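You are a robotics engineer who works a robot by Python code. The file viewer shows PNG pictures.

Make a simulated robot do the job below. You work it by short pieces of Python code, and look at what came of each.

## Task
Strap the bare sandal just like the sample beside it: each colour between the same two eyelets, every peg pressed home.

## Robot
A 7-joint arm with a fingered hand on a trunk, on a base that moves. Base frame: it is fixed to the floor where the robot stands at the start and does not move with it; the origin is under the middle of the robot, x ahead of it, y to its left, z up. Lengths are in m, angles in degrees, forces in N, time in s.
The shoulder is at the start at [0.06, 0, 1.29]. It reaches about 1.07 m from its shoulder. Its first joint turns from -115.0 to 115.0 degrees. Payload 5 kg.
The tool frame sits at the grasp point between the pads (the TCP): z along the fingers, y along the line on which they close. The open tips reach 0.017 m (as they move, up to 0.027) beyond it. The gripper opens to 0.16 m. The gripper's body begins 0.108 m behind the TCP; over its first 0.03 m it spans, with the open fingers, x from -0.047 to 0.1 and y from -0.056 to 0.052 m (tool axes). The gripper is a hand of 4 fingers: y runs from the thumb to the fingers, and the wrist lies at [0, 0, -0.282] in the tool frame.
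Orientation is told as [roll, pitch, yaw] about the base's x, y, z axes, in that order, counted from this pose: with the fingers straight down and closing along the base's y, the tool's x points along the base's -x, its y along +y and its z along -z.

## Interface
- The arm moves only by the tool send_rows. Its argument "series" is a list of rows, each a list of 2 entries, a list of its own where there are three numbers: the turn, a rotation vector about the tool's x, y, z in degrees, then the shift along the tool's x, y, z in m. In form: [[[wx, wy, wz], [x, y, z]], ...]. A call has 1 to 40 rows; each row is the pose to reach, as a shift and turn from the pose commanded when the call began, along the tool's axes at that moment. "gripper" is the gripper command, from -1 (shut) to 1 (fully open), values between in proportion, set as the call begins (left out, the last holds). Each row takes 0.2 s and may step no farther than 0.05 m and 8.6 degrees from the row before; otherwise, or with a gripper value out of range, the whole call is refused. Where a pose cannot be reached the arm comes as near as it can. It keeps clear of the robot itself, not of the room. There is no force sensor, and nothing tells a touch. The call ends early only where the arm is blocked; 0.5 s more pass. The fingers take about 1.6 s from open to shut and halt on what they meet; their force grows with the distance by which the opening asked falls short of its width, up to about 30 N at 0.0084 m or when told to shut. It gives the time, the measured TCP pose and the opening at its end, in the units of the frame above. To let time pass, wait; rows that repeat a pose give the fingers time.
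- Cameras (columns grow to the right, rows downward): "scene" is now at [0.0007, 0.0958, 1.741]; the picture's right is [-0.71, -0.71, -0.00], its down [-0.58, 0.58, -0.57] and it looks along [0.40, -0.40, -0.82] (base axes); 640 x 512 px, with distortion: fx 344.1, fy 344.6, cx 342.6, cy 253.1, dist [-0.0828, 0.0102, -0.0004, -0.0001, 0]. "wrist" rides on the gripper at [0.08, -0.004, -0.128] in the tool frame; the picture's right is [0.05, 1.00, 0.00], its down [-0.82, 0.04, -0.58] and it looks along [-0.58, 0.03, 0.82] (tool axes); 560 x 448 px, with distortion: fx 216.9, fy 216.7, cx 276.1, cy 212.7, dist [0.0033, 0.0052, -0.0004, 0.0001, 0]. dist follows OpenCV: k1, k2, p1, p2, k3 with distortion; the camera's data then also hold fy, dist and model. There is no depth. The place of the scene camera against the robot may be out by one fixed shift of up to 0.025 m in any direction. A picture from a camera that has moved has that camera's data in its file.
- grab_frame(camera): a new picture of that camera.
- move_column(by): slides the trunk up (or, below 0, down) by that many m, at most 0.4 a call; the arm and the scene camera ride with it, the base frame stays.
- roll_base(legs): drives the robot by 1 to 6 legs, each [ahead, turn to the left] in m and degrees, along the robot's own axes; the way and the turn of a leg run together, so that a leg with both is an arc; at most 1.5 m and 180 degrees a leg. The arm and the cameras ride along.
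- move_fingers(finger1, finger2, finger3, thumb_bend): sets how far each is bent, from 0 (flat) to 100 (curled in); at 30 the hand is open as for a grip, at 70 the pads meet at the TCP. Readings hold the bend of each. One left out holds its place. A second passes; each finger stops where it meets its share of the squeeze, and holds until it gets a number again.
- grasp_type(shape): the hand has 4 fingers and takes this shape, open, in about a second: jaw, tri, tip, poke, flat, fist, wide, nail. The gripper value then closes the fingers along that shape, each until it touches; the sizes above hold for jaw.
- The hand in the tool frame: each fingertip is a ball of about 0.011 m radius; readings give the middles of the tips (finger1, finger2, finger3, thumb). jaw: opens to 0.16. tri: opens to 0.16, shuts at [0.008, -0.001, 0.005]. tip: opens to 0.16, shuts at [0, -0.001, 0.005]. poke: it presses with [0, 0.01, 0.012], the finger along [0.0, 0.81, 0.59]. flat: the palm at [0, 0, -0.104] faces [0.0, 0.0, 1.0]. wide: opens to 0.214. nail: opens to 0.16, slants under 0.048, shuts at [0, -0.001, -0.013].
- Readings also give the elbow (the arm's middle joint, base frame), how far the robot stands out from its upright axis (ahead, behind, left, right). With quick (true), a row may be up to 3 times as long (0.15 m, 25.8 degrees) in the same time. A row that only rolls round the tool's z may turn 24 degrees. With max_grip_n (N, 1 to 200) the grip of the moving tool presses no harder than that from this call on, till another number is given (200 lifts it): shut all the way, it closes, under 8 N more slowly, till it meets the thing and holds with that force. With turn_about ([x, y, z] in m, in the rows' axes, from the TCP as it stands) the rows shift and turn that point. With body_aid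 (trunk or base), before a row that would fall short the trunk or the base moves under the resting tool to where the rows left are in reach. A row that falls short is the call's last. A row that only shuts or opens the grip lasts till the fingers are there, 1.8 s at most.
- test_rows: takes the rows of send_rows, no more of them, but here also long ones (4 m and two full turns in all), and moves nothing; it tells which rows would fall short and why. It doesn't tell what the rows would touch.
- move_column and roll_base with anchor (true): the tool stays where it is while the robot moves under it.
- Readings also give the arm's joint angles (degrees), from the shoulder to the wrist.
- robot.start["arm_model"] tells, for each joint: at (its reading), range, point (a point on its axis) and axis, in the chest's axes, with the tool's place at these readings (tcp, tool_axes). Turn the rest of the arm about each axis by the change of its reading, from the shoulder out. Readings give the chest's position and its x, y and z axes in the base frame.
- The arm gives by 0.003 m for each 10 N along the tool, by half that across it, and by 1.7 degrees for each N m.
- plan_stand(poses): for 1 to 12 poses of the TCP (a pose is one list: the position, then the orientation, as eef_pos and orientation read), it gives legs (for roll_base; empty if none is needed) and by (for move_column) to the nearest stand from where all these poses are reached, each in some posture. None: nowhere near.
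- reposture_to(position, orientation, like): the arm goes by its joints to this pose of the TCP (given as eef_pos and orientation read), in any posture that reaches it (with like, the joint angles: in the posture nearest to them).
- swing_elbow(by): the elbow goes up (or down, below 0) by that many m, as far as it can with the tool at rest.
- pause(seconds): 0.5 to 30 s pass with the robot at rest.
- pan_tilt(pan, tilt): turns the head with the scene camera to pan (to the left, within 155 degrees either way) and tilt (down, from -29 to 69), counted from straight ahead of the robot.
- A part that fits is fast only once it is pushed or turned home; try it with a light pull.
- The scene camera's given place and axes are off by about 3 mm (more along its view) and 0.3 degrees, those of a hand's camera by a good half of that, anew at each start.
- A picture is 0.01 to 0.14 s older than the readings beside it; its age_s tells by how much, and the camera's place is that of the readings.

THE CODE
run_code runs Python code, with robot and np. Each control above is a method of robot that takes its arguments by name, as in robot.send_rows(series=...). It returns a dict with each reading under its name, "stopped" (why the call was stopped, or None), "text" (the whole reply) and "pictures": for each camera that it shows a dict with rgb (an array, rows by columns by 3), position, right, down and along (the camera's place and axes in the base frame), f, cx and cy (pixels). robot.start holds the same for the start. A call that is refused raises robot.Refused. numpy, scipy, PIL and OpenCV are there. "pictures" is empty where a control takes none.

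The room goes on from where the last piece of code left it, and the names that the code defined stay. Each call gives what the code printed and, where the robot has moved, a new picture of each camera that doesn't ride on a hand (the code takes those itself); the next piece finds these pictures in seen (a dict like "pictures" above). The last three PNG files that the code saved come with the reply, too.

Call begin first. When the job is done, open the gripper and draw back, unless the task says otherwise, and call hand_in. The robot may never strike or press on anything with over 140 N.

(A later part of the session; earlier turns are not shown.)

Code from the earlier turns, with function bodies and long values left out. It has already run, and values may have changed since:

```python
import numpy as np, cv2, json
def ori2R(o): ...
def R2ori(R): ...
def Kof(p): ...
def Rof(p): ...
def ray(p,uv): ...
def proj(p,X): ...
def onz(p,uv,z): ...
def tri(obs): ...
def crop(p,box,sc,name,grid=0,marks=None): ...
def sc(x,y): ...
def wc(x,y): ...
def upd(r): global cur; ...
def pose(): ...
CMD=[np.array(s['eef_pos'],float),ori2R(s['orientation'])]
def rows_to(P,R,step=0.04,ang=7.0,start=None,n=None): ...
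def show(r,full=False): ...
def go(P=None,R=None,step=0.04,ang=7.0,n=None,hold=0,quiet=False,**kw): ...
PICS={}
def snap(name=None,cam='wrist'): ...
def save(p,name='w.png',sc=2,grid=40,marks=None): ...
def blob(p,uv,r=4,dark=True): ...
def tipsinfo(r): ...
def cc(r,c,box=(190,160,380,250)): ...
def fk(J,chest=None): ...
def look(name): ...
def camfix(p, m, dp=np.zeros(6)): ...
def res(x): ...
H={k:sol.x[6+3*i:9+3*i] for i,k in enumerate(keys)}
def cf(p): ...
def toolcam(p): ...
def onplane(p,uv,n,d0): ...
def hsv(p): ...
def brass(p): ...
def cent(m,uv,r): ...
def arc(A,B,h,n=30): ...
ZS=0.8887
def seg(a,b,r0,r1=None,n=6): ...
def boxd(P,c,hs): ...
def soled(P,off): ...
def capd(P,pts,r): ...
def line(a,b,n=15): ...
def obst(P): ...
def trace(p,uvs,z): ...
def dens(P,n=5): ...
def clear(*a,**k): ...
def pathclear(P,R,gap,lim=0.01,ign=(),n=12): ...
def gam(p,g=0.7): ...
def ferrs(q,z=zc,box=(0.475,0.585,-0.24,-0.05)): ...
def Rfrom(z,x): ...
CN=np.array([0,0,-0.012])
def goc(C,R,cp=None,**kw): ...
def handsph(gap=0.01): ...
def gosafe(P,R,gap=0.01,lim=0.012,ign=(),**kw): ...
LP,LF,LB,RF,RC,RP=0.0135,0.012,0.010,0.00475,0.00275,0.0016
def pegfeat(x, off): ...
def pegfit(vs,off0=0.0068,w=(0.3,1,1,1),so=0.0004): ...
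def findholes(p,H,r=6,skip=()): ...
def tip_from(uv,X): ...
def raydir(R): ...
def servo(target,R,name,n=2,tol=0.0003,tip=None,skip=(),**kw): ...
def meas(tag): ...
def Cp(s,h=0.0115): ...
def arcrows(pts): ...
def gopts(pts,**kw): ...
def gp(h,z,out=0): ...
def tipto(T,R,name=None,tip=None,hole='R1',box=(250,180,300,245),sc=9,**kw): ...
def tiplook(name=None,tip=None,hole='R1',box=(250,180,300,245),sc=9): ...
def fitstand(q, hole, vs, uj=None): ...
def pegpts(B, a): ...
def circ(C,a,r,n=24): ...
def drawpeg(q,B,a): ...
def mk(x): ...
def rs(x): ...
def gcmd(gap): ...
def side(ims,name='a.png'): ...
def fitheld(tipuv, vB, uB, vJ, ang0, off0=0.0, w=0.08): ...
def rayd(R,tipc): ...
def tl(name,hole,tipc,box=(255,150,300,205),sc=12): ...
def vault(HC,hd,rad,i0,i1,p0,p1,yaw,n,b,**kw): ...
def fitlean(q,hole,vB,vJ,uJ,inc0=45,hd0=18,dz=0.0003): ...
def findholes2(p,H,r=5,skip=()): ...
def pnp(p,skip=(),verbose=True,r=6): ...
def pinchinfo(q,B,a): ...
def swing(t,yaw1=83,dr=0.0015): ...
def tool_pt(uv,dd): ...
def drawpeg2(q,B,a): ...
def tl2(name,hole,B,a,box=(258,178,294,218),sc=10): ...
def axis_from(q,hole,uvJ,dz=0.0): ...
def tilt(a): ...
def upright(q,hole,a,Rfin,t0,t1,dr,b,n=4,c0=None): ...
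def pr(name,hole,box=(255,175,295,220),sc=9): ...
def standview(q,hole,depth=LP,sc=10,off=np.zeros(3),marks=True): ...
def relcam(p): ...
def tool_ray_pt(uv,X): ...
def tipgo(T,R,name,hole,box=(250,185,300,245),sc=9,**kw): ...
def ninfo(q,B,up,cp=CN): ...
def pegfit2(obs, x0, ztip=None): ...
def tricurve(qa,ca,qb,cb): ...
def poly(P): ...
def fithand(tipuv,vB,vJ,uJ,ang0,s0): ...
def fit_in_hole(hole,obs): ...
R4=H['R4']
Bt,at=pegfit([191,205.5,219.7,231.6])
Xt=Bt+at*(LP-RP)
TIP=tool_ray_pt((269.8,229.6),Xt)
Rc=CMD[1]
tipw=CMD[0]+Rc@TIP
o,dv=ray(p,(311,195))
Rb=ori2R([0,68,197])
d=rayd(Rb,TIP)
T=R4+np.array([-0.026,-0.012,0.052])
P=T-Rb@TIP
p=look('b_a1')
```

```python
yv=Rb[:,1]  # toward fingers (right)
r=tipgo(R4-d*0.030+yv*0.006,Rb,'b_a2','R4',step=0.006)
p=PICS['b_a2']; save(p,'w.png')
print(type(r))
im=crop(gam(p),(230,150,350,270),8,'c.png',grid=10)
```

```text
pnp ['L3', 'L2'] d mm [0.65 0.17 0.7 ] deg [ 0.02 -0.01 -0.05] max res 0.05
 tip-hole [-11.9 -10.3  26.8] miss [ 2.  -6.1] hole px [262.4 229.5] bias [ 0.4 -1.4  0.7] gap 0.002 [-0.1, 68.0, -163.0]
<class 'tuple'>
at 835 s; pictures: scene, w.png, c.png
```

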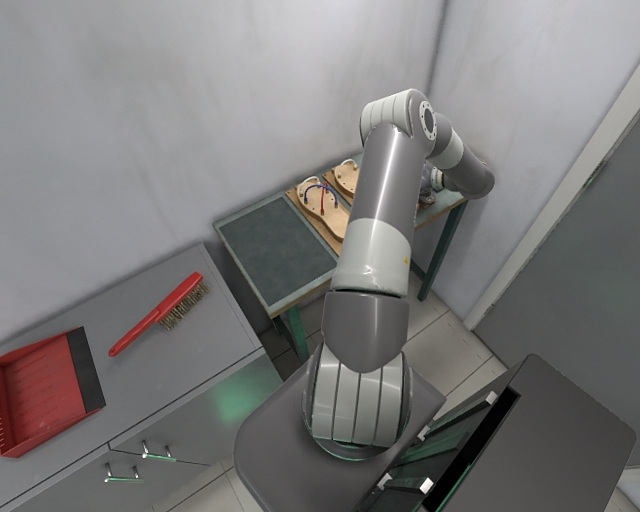

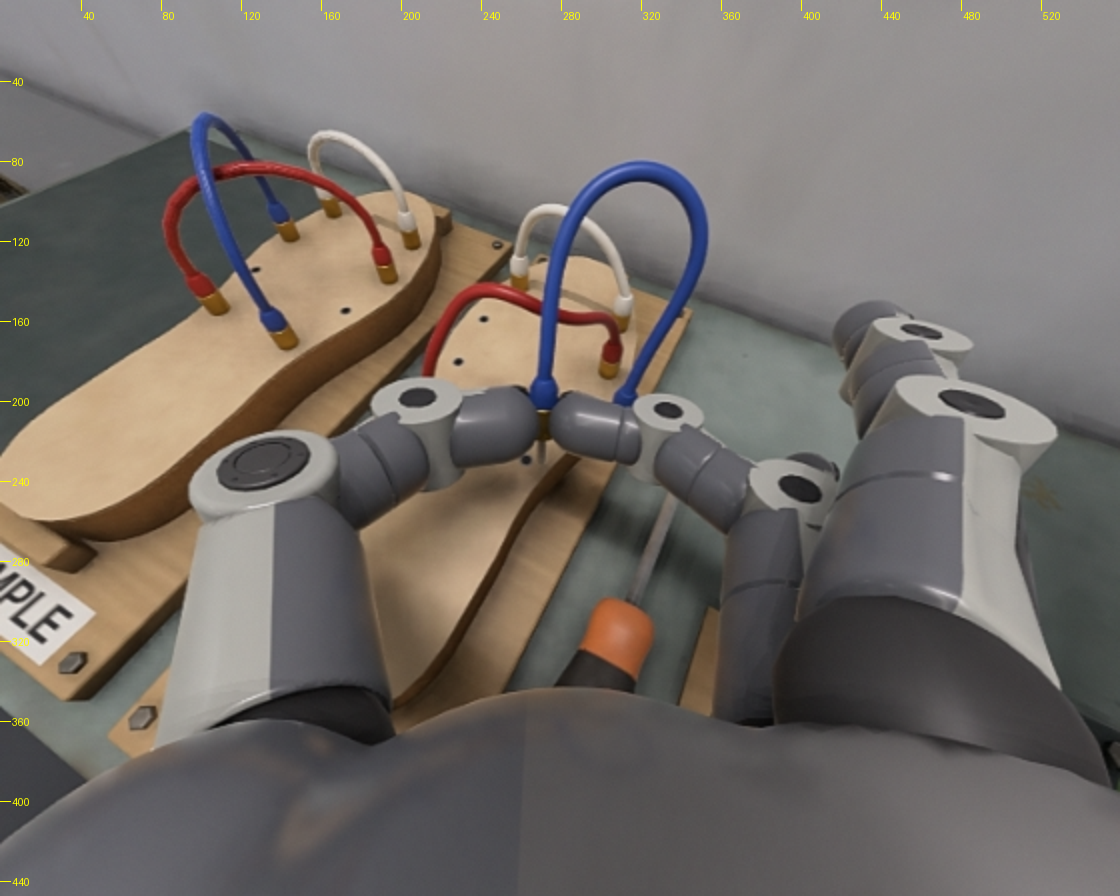

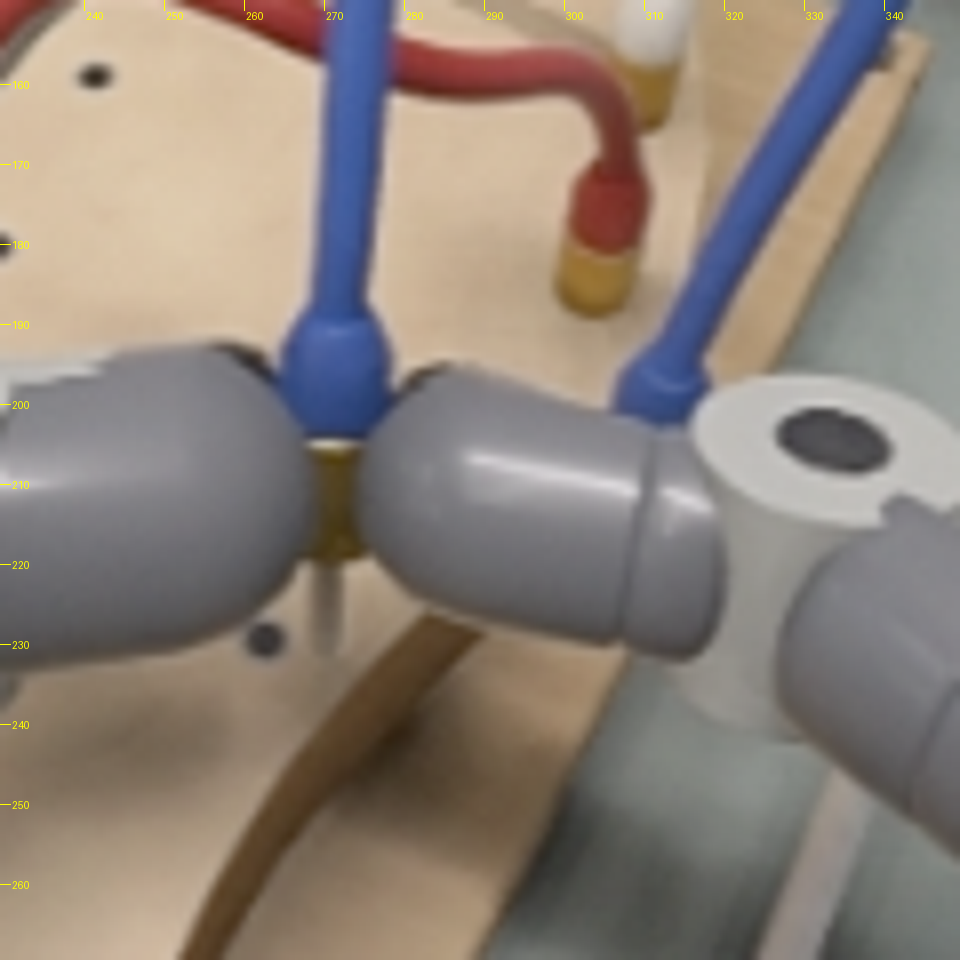

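```python
b=np.array([0.0004,-0.0014,0.0007])
r=tipgo(R4-d*0.010+yv*0.005,Rb,'b_a3','R4',step=0.004)
p=PICS['b_a3']; i1=crop(gam(p),(240,170,330,250),6,'c.png',grid=10)
r=tipgo(R4-d*0.008,Rb,'b_a4','R4',step=0.003)
p=PICS['b_a4']; i2=crop(gam(p),(240,170,330,250),6,'c.png',grid=10)
side([i1,i2],'a.png'); save(p,'w.png')
crop(gam(p),(255,200,290,245),16,'c.png',grid=5)
```

```text
pnp ['L3', 'L2'] d mm [ 1.16 -0.4   0.45] deg [ 0.01 -0.   -0.07] max res 0.05
 tip-hole [-2.9 -6.   8.5] miss [ 1.5 -4.7] hole px [263.5 229.5] bias [ 0.6 -1.2  0.4] gap 0.002 [-0.1, 68.0, -163.0]
  pnp ['L3', 'L2'] d mm [ 0.12 -0.08  0.31] deg [ 0.01 -0.01 -0.03] max res 0.04
 tip-hole [-3.9 -0.5  6.7] miss [-0.5  0.5] hole px [270.7 229.3] bias [ 0.1 -0.8  0.3] gap 0.002 [-0.1, 68.0, -163.0]
at 841 s; pictures: scene, a.png, w.png, c.png
```

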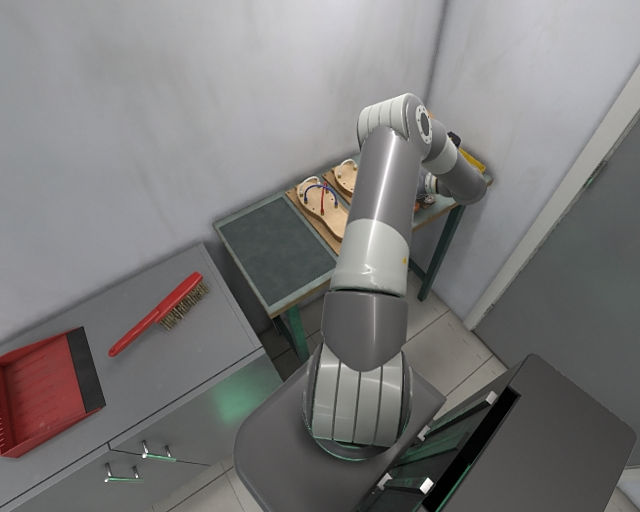

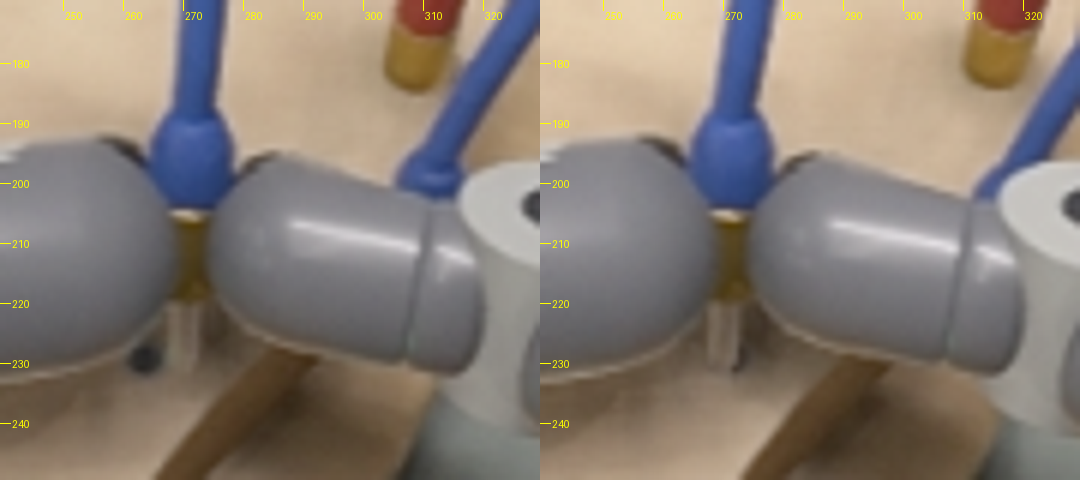

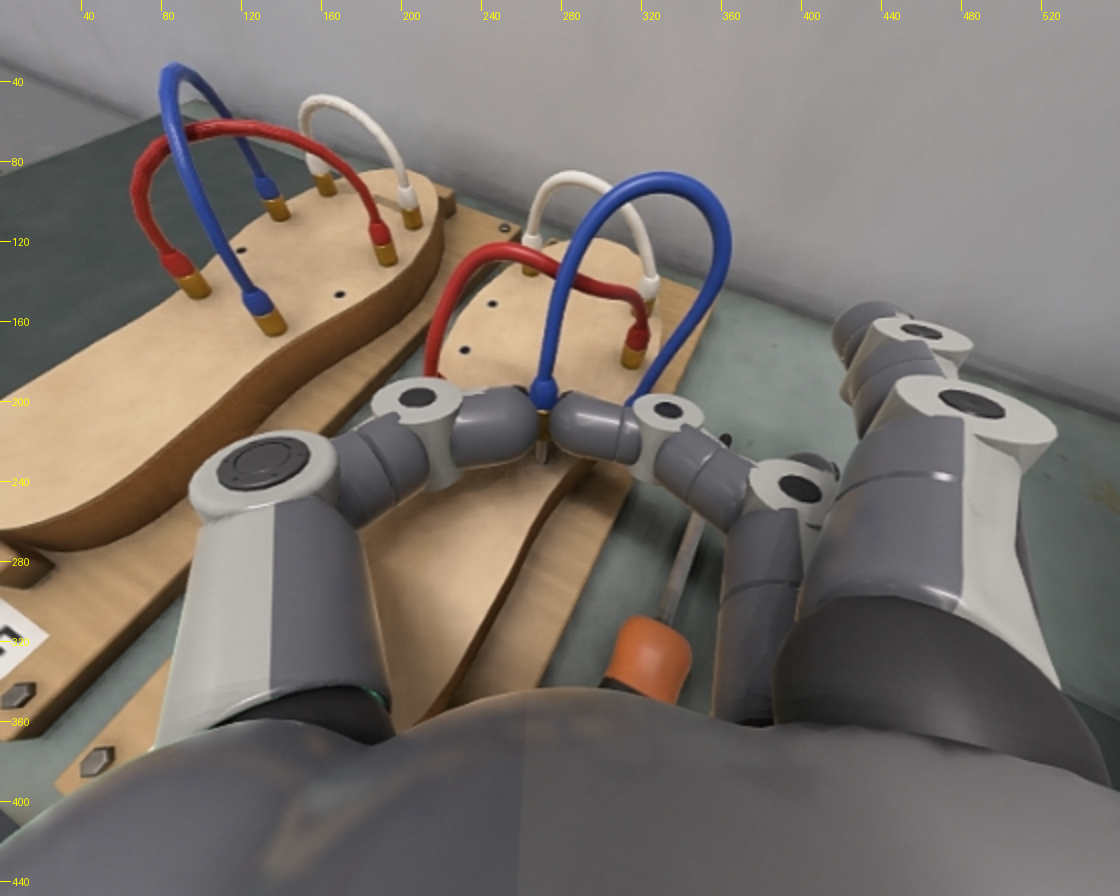

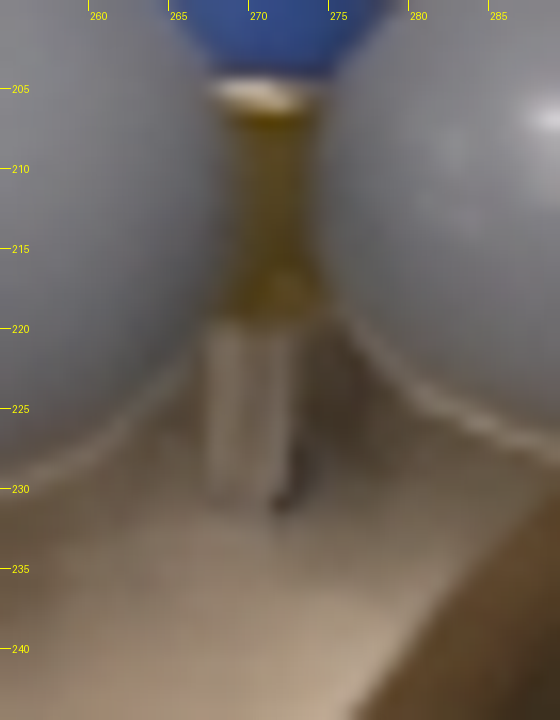

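```python
b=np.array([0.0001,-0.0008,0.0003])
r=tipgo(R4-d*0.003,Rb,'b_a5','R4',step=0.002)
p=PICS['b_a5']; i1=crop(gam(p,0.55),(255,195,290,240),14,'c.png',grid=5)
side([i1],'a.png')
```

```text
pnp ['L3', 'L2'] d mm [ 0.49 -0.17  0.27] deg [ 0.01  0.01 -0.05] max res 0.04
 tip-hole [-1.3 -0.7  2.9] miss [ 0.1 -0.3] hole px [269.4 229.7] bias [ 0.1 -1.1  0.6] gap 0.002 [-0.1, 68.0, -163.0]
at 842 s; pictures: scene, c.png, a.png
```

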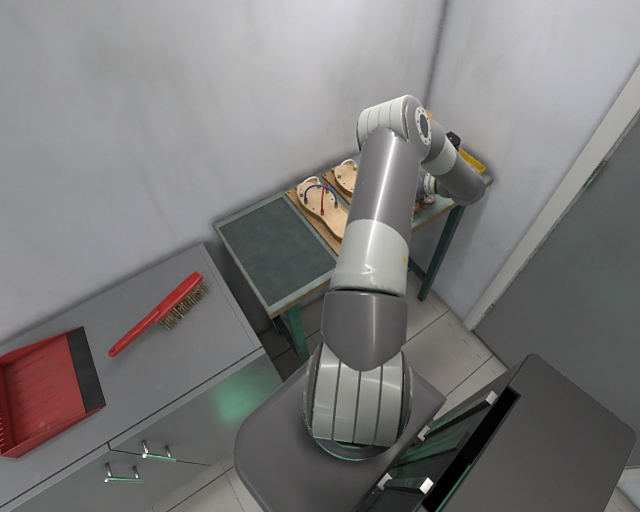

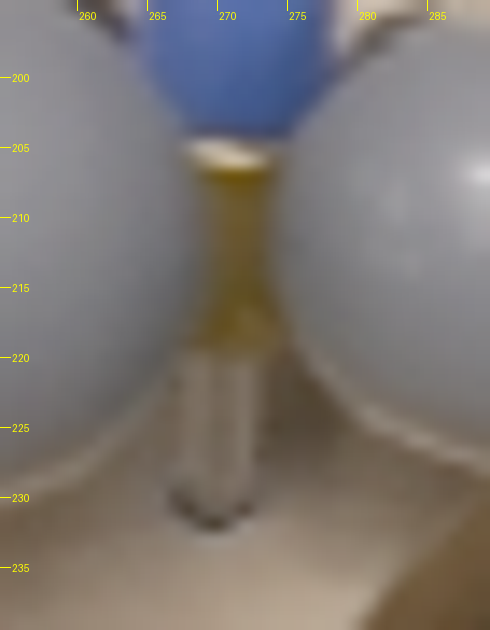

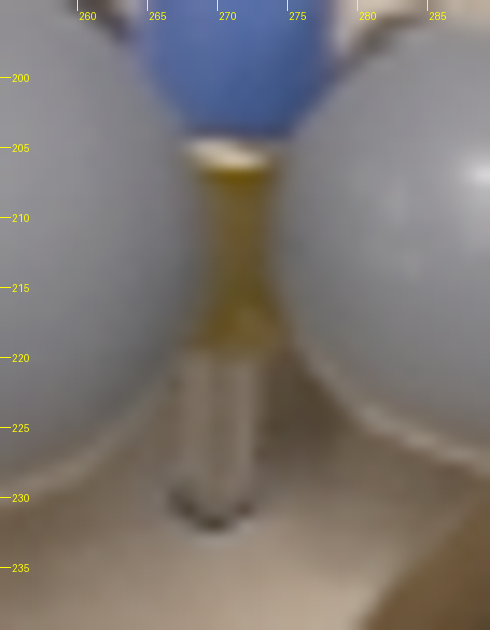

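```python
b=np.array([0.0001,-0.0010,0.0005])
r=tipgo(R4+[0,0,0.0003],Rb,'b_a6','R4',step=0.0015)
p=PICS['b_a6']; i1=crop(gam(p,0.55),(255,185,290,240),12,'c.png',grid=5)
r=tipgo(R4+[0,0,-0.0014],Rb,'b_a7','R4',step=0.001)
p=PICS['b_a7']; i2=crop(gam(p,0.55),(255,185,290,240),12,'c.png',grid=5)
side([i1,i2],'a.png'); save(p,'w.png')
```

```text
pnp ['L3', 'L2'] d mm [ 0.19 -0.33  0.53] deg [ 0.01 -0.02 -0.06] max res 0.07
 tip-hole [-0.3 -0.2  0.8] miss [ 0.1 -0.1] hole px [269.6 229.7] bias [-0.2 -1.2  1. ] gap 0.0021 [-0.1, 68.0, -163.0]
  pnp ['L3', 'L2'] d mm [-0.13 -0.56  0.01] deg [-0.   -0.   -0.06] max res 0.08
 tip-hole [-0.6 -0.4 -1.2] miss [-1.3 -0.6] hole px [269.6 228. ] bias [-0.5 -1.4  0.7] gap 0.002 [-0.1, 68.0, -163.0]
at 845 s; pictures: scene, c.png, a.png, w.png
```

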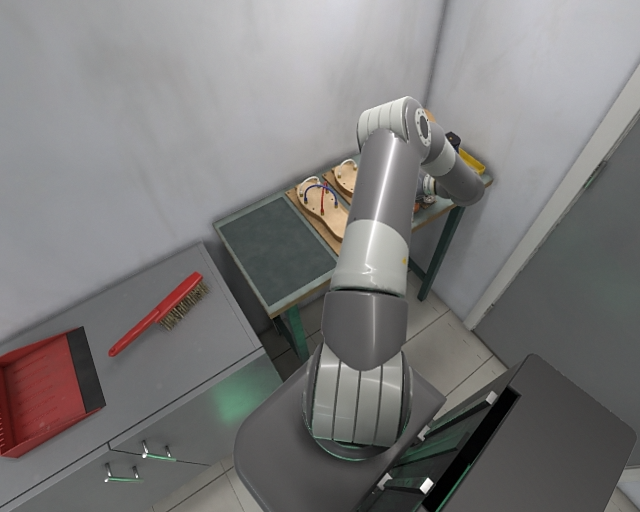

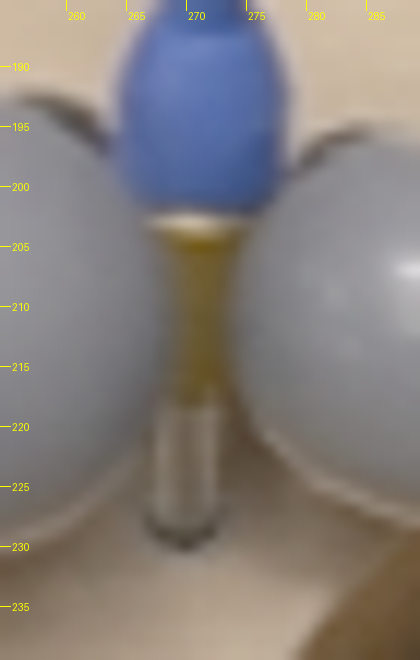

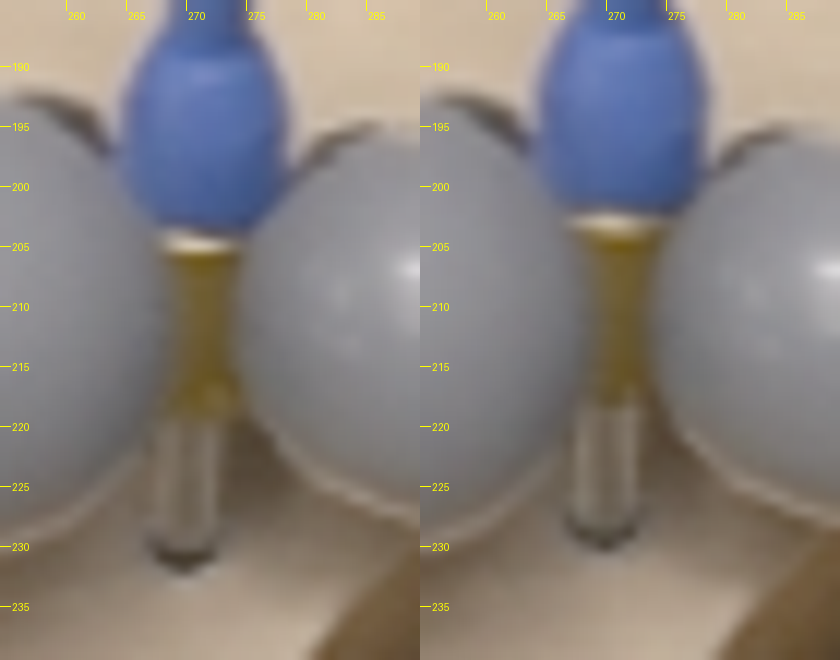

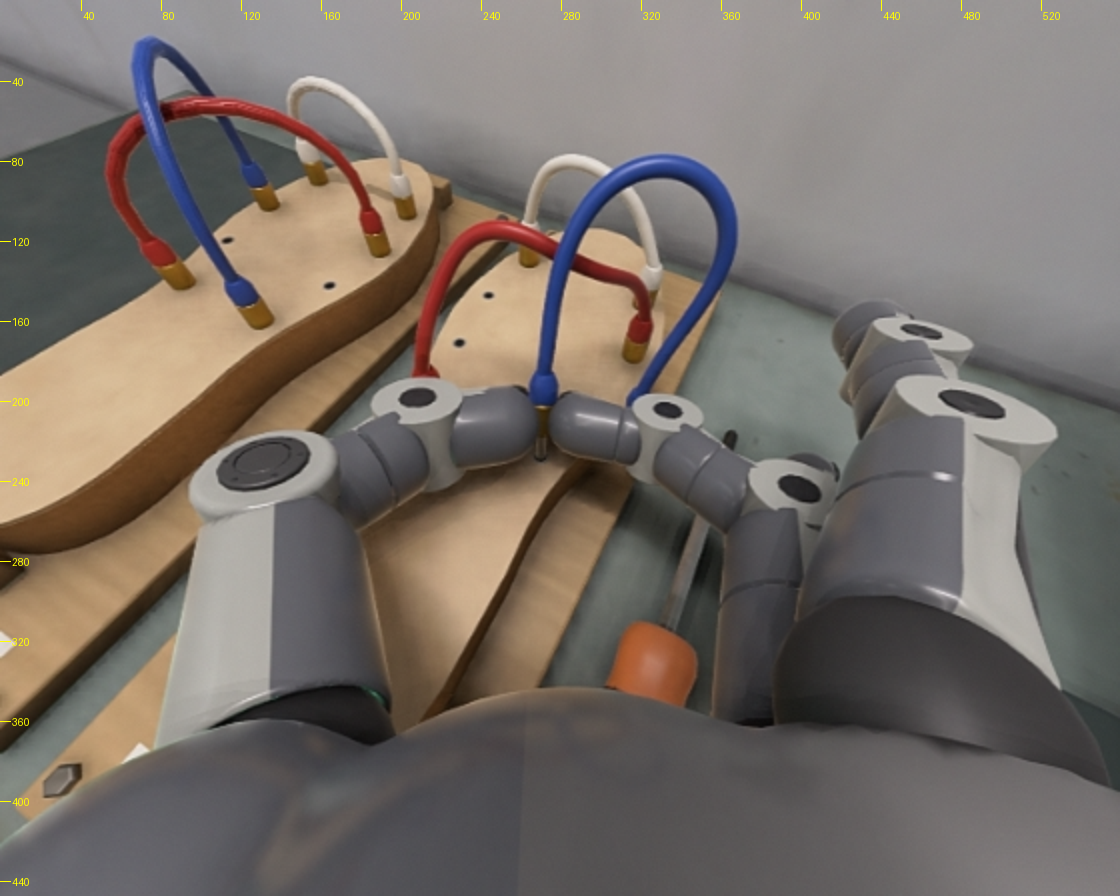

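```python
p=PICS['b_a7']; q=pnp(p)
res=fitstand(q,'R4',[187.7,203.2,218.4],270.7)
print(res)
crop(gam(p,0.55),(250,170,295,240),12,'c.png',grid=5)
```

```text
pnp ['L3', 'L2'] d mm [-0.13 -0.56  0.01] deg [-0.   -0.   -0.06] max res 0.08
  lean fwd,left [20.9  0.2] +- 2.6 depth mm 1.0 +- 0.9 res [-0.2  0.1 -0. ]
(array([ 0.4736463 , -0.51370842,  0.90029903]), array([0.33955752, 0.10794115, 0.93437112]))
at 845 s; pictures: c.png
```

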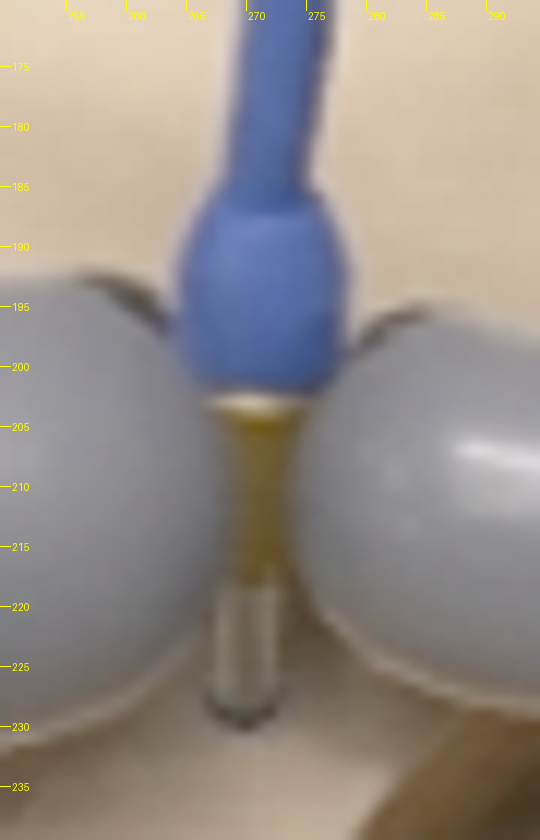

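```python
B,up=res
ninfo(q,B,up)
Cn=q['P']+q['R']@CN
tgt=B+up*0.0135
dv=q['R'].T@(tgt-Cn); print('tool shift',dv.round(4))
dv[1]=0
Pn=CMD[0]+CMD[1]@dv
print(clear(Pn,Rb,0.0145))
go(Pn,Rb,n=2,hold=2,gripper=-0.82,max_grip_n=200)
p=look('b_o1'); q=pnp(p)
save(p,'w.png'); crop(gam(p,0.55),(245,170,300,250),11,'c.png',grid=5)
```

```text
s 8.1 off(tool) [-0.1  3.1 -6. ] bias [-0.5 -1.4  0.7]
tool shift [ 0.0055 -0.0031  0.0059]
[(3.1, 'th', 'red'), (10.5, 'f3', 'block'), (11.4, 'th', 'sole'), (12.9, 'f3', 'bench'), (13.1, 'f2', 'sole'), (14.7, 'f3', 'shaft'), (15.2, 'f3', 'handle')]
t 846.7 pos [0.4906, -0.5108, 0.9073] ori [-0.1, 68.0, -163.0] gap 0.0147 stop None | err mm [ 0.3 -0.2 -0.5] [0.  0.  0.1] J [50.8, 70.6, -33.0, 82.4, 65.3, 113.2, -92.0]
t 847.5 pos [0.4904, -0.5109, 0.9073] ori [-0.1, 68.0, -163.0] gap 0.0146 stop None | err mm [ 0.1 -0.3 -0.5] [0.  0.  0.1] J [50.8, 70.6, -33.0, 82.4, 65.3, 113.2, -92.0]
  pnp ['R4', 'L3', 'L2'] d mm [ 0.71  0.07 -0.03] deg [-0.01 -0.02 -0.2 ] max res 0.06
at 847 s; pictures: scene, w.png, c.png
```

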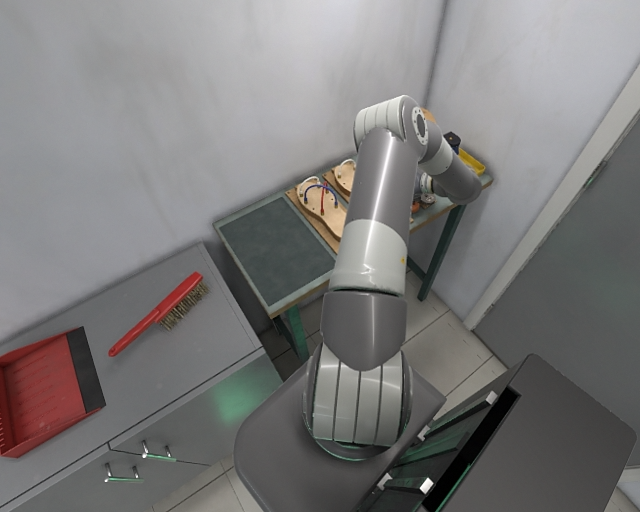

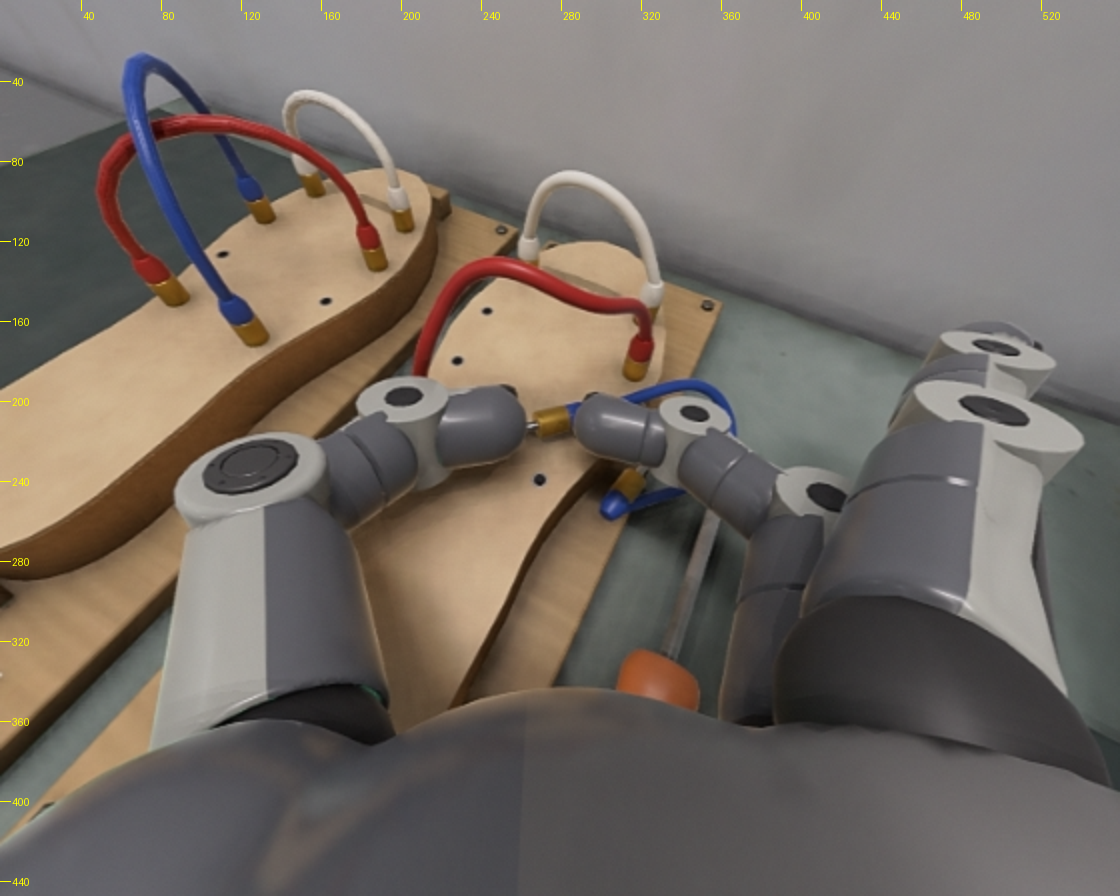

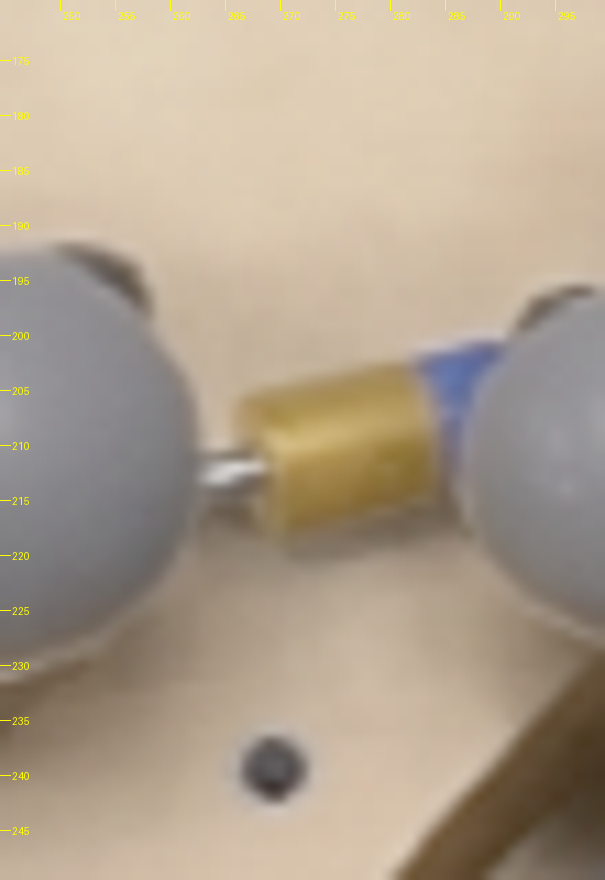

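```python
go(CMD[0]+np.array([-0.004,0,0.03]),Rb,step=0.008)
p=look('b_f1'); save(p,'w1.png')
go(CMD[0]+np.array([-0.02,0,0.04]),Rb,step=0.015)
gosafe(np.array([0.45,-0.52,1.01]),[0,45,197],gap=0.015,step=0.02,ang=5)
p=look('b_f2'); save(p,'w.png')
```

```text
t 848.6 pos [0.4873, -0.5093, 0.9375] ori [-0.1, 68.0, -163.0] gap 0.0146 stop None | err mm [ 1.   1.3 -0.3] [0.  0.  0.1] J [49.9, 67.2, -34.4, 84.9, 63.5, 114.6, -91.7]
t 849.2 pos [0.4871, -0.5096, 0.9376] ori [-0.1, 68.0, -163.0] gap 0.0146 stop None | err mm [ 0.8  1.  -0.2] [0.  0.  0.1] J [50.0, 67.2, -34.4, 84.8, 63.4, 114.7, -91.7]
t 850.3 pos [0.4671, -0.5112, 0.9786] ori [-0.1, 68.0, -163.0] gap 0.0146 stop None | err mm [ 0.8 -0.6  0.8] [0.  0.  0.1] J [51.0, 62.1, -35.0, 87.9, 59.0, 116.3, -91.8]
t 851.7 pos [0.4512, -0.5194, 1.01] ori [0.4, 44.9, -162.8] gap 0.0146 stop None | err mm [1.2 0.6 0. ] [-0.3  0.  -0.1] J [37.4, 55.6, -51.1, 89.2, 53.9, 104.1, -74.1]
t 852.3 pos [0.4511, -0.5201, 1.0107] ori [0.5, 45.0, -162.7] gap 0.0146 stop None | err mm [ 1.1 -0.1  0.7] [-0.3 -0.1 -0.1] J [37.5, 55.6, -51.1, 89.2, 54.0, 104.1, -74.2]
at 852 s; pictures: scene, w1.png, w.png
```

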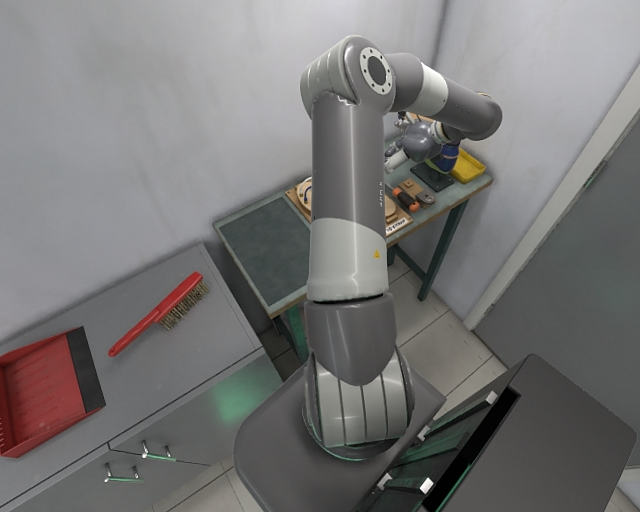

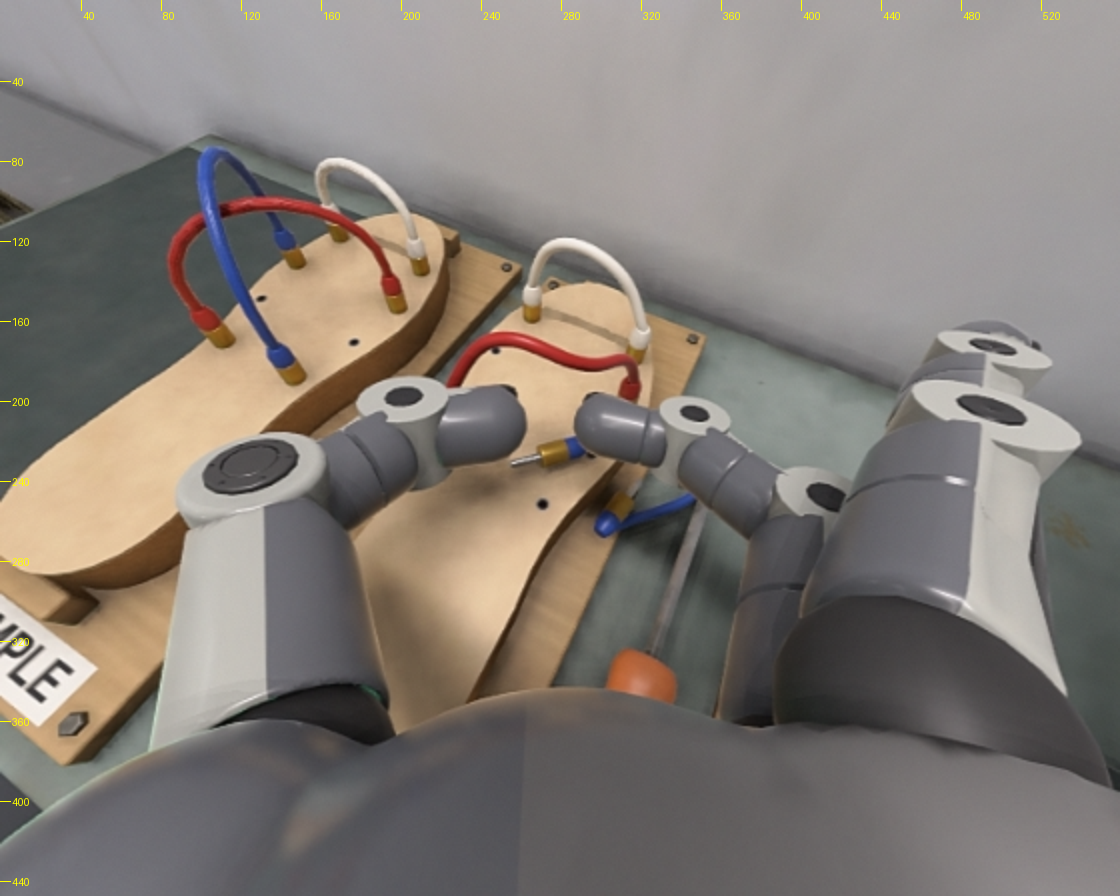

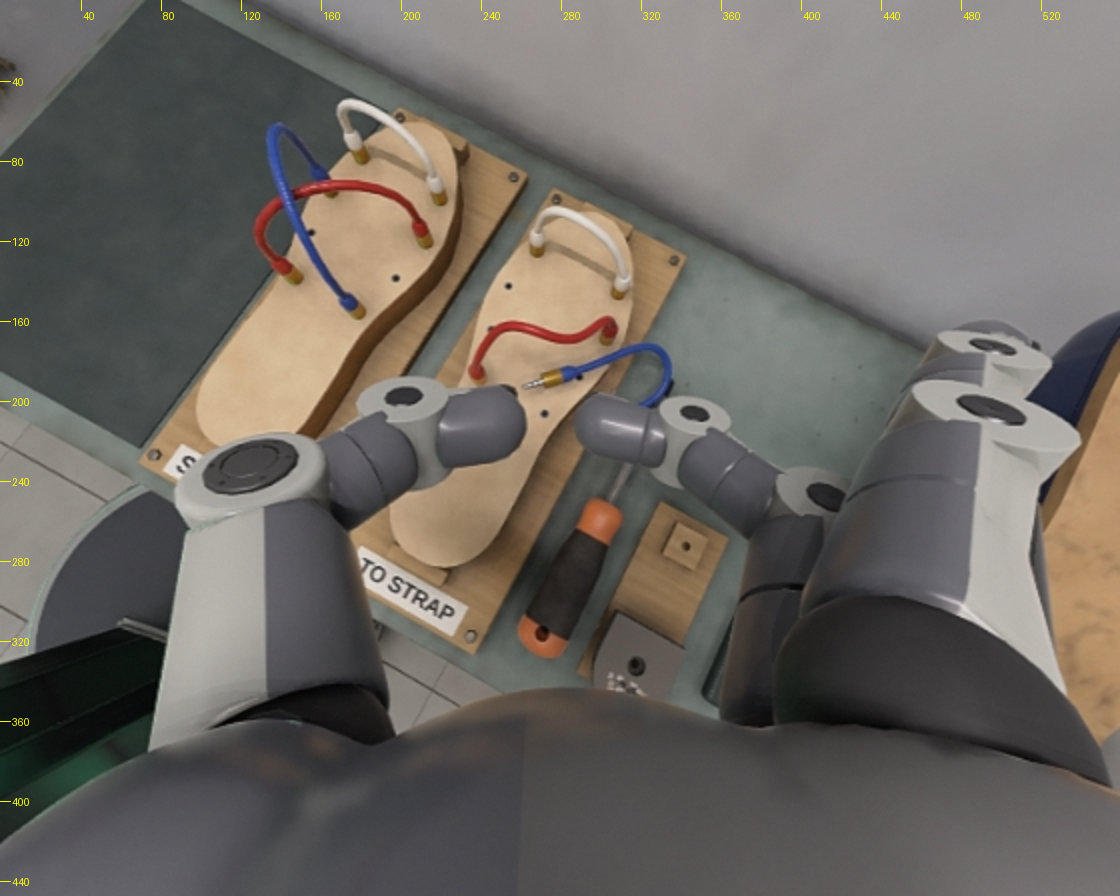

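```python
gosafe(np.array([0.42,-0.555,0.975]),[0,35,195],gap=0.015,step=0.02,ang=5)
p=look('b_f3'); q3=pnp(p); save(p,'w1.png')
gosafe(np.array([0.43,-0.50,0.985]),[0,30,160],gap=0.015,step=0.02,ang=5)
p=look('b_f4'); q4=pnp(p); save(p,'w.png')
```

```text
Traceback (most recent call last):
  File "code193", line 1, in <module>
    gosafe(np.array([0.42,-0.555,0.975]),[0,35,195],gap=0.015,step=0.02,ang=5)
    ~~~~~~^^^^^^^^^^^^^^^^^^^^^^^^^^^^^^^^^^^^^^^^^^^^^^^^^^^^^^^^^^^^^^^^^^^^
  File "code33", line 5, in gosafe
    if w: raise Exception('close: %s'%w)
          ^^^^^^^^^^^^^^^^^^^^^^^^^^^^^^
Exception: close: {('f3', 'shoe'): (-19.2, 1.0)}
at 852 s; pictures: none, as the robot has not moved
```

```python
gosafe(np.array([0.425,-0.52,0.985]),[0,38,185],gap=0.015,step=0.02,ang=5)
p=look('b_f3'); q3=pnp(p); save(p,'w1.png')
gosafe(np.array([0.45,-0.49,1.0]),[0,25,130],gap=0.015,step=0.02,ang=5)
p=look('b_f4'); q4=pnp(p); save(p,'w.png')
```

```text
t 853.5 pos [0.4245, -0.5191, 0.9861] ori [-0.1, 38.1, -175.3] gap 0.0146 stop None | err mm [-0.5  0.9  1.1] [ 0.1 -0.1 -0.2] J [29.3, 56.2, -58.9, 98.8, 62.5, 94.7, -65.0]
t 854.1 pos [0.4247, -0.5189, 0.9859] ori [0.1, 38.1, -175.1] gap 0.0146 stop None | err mm [-0.3  1.1  0.9] [-0.1 -0.1 -0.2] J [29.2, 56.2, -58.9, 98.8, 62.5, 94.7, -65.0]
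  pnp ['R4', 'L2'] d mm [ 0.41 -0.41 -0.43] deg [-0.04  0.02 -0.06] max res 0.04
t 856.9 pos [0.4495, -0.4893, 1.0001] ori [0.2, 25.2, 129.9] gap 0.0147 stop None | err mm [-0.5  0.7  0.1] [-0.3  0.  -0.2] J [-4.3, 68.5, -84.2, 110.2, 72.7, 74.6, 9.0]
t 857.5 pos [0.4493, -0.4892, 0.9999] ori [0.2, 25.2, 130.0] gap 0.0147 stop None | err mm [-0.7  0.8 -0.1] [-0.3  0.  -0.1] J [-4.3, 68.5, -84.2, 110.3, 72.7, 74.6, 8.8]
  pnp ['R4', 'L3', 'L2'] d mm [ 0.04 -0.97  0.06] deg [-0.04 -0.02 -0.12] max res 0.07
at 857 s; pictures: scene, w1.png, w.png
```

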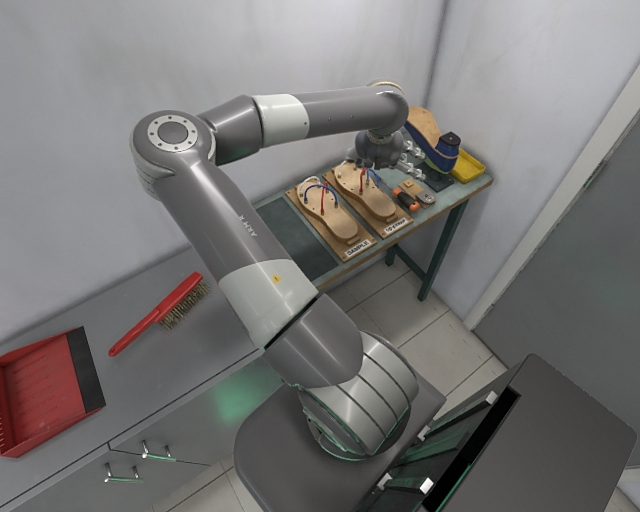

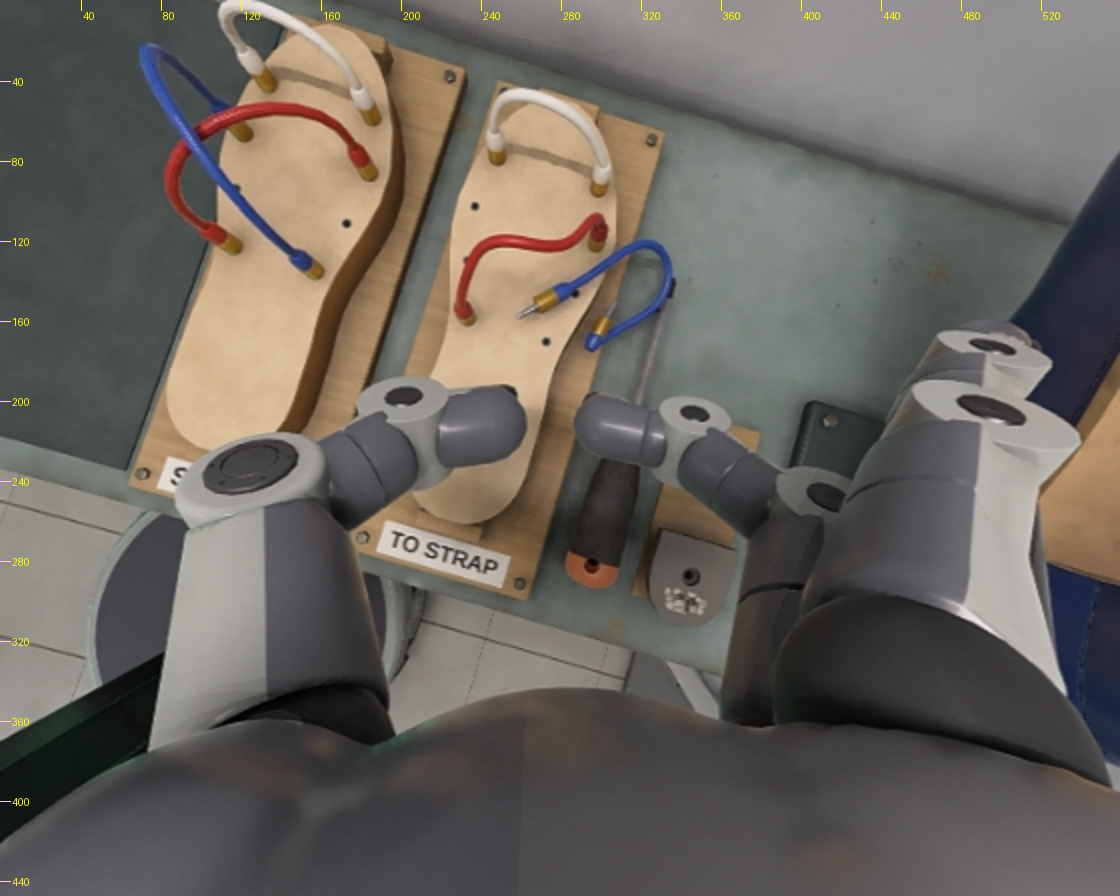

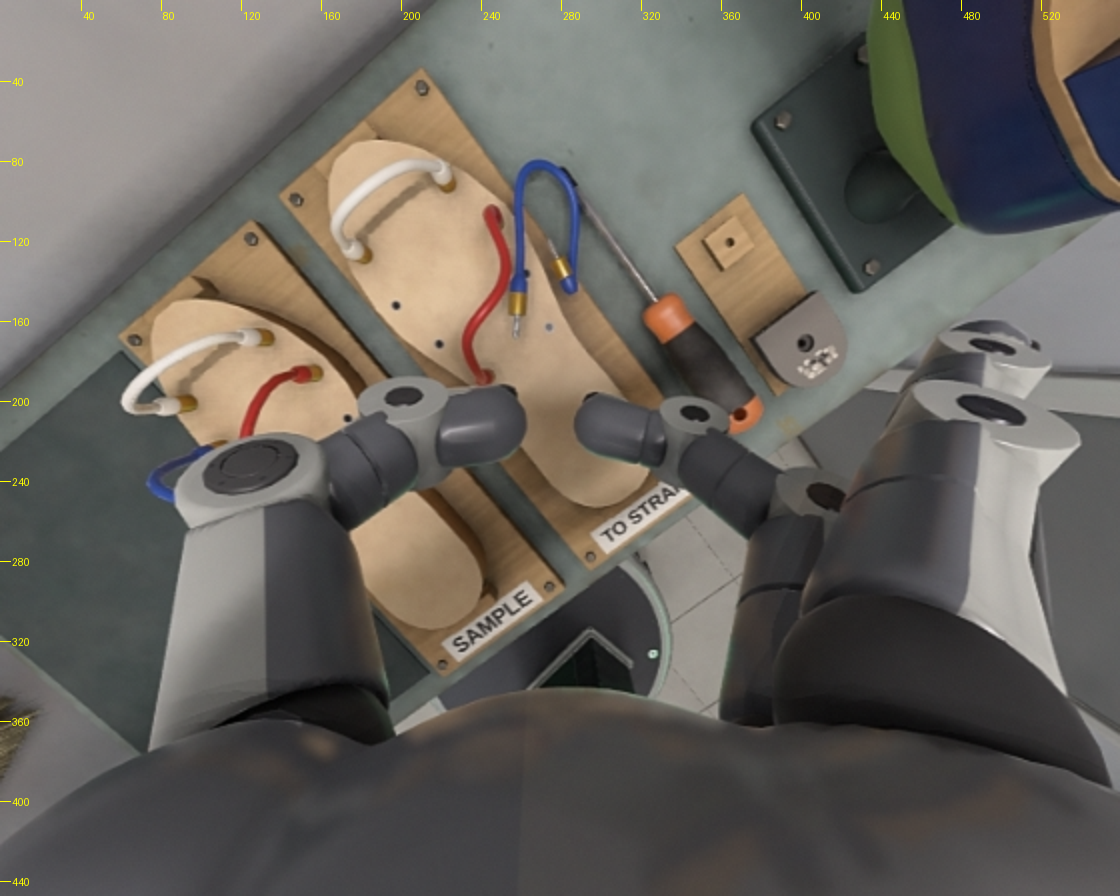

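```python
i1=crop(gam(PICS['b_f3']),(250,105,345,185),11,'c1.png',grid=5)
i2=crop(gam(PICS['b_f4']),(235,72,305,175),10,'c2.png',grid=5)
```

```text
at 857 s; pictures: c1.png, c2.png
```

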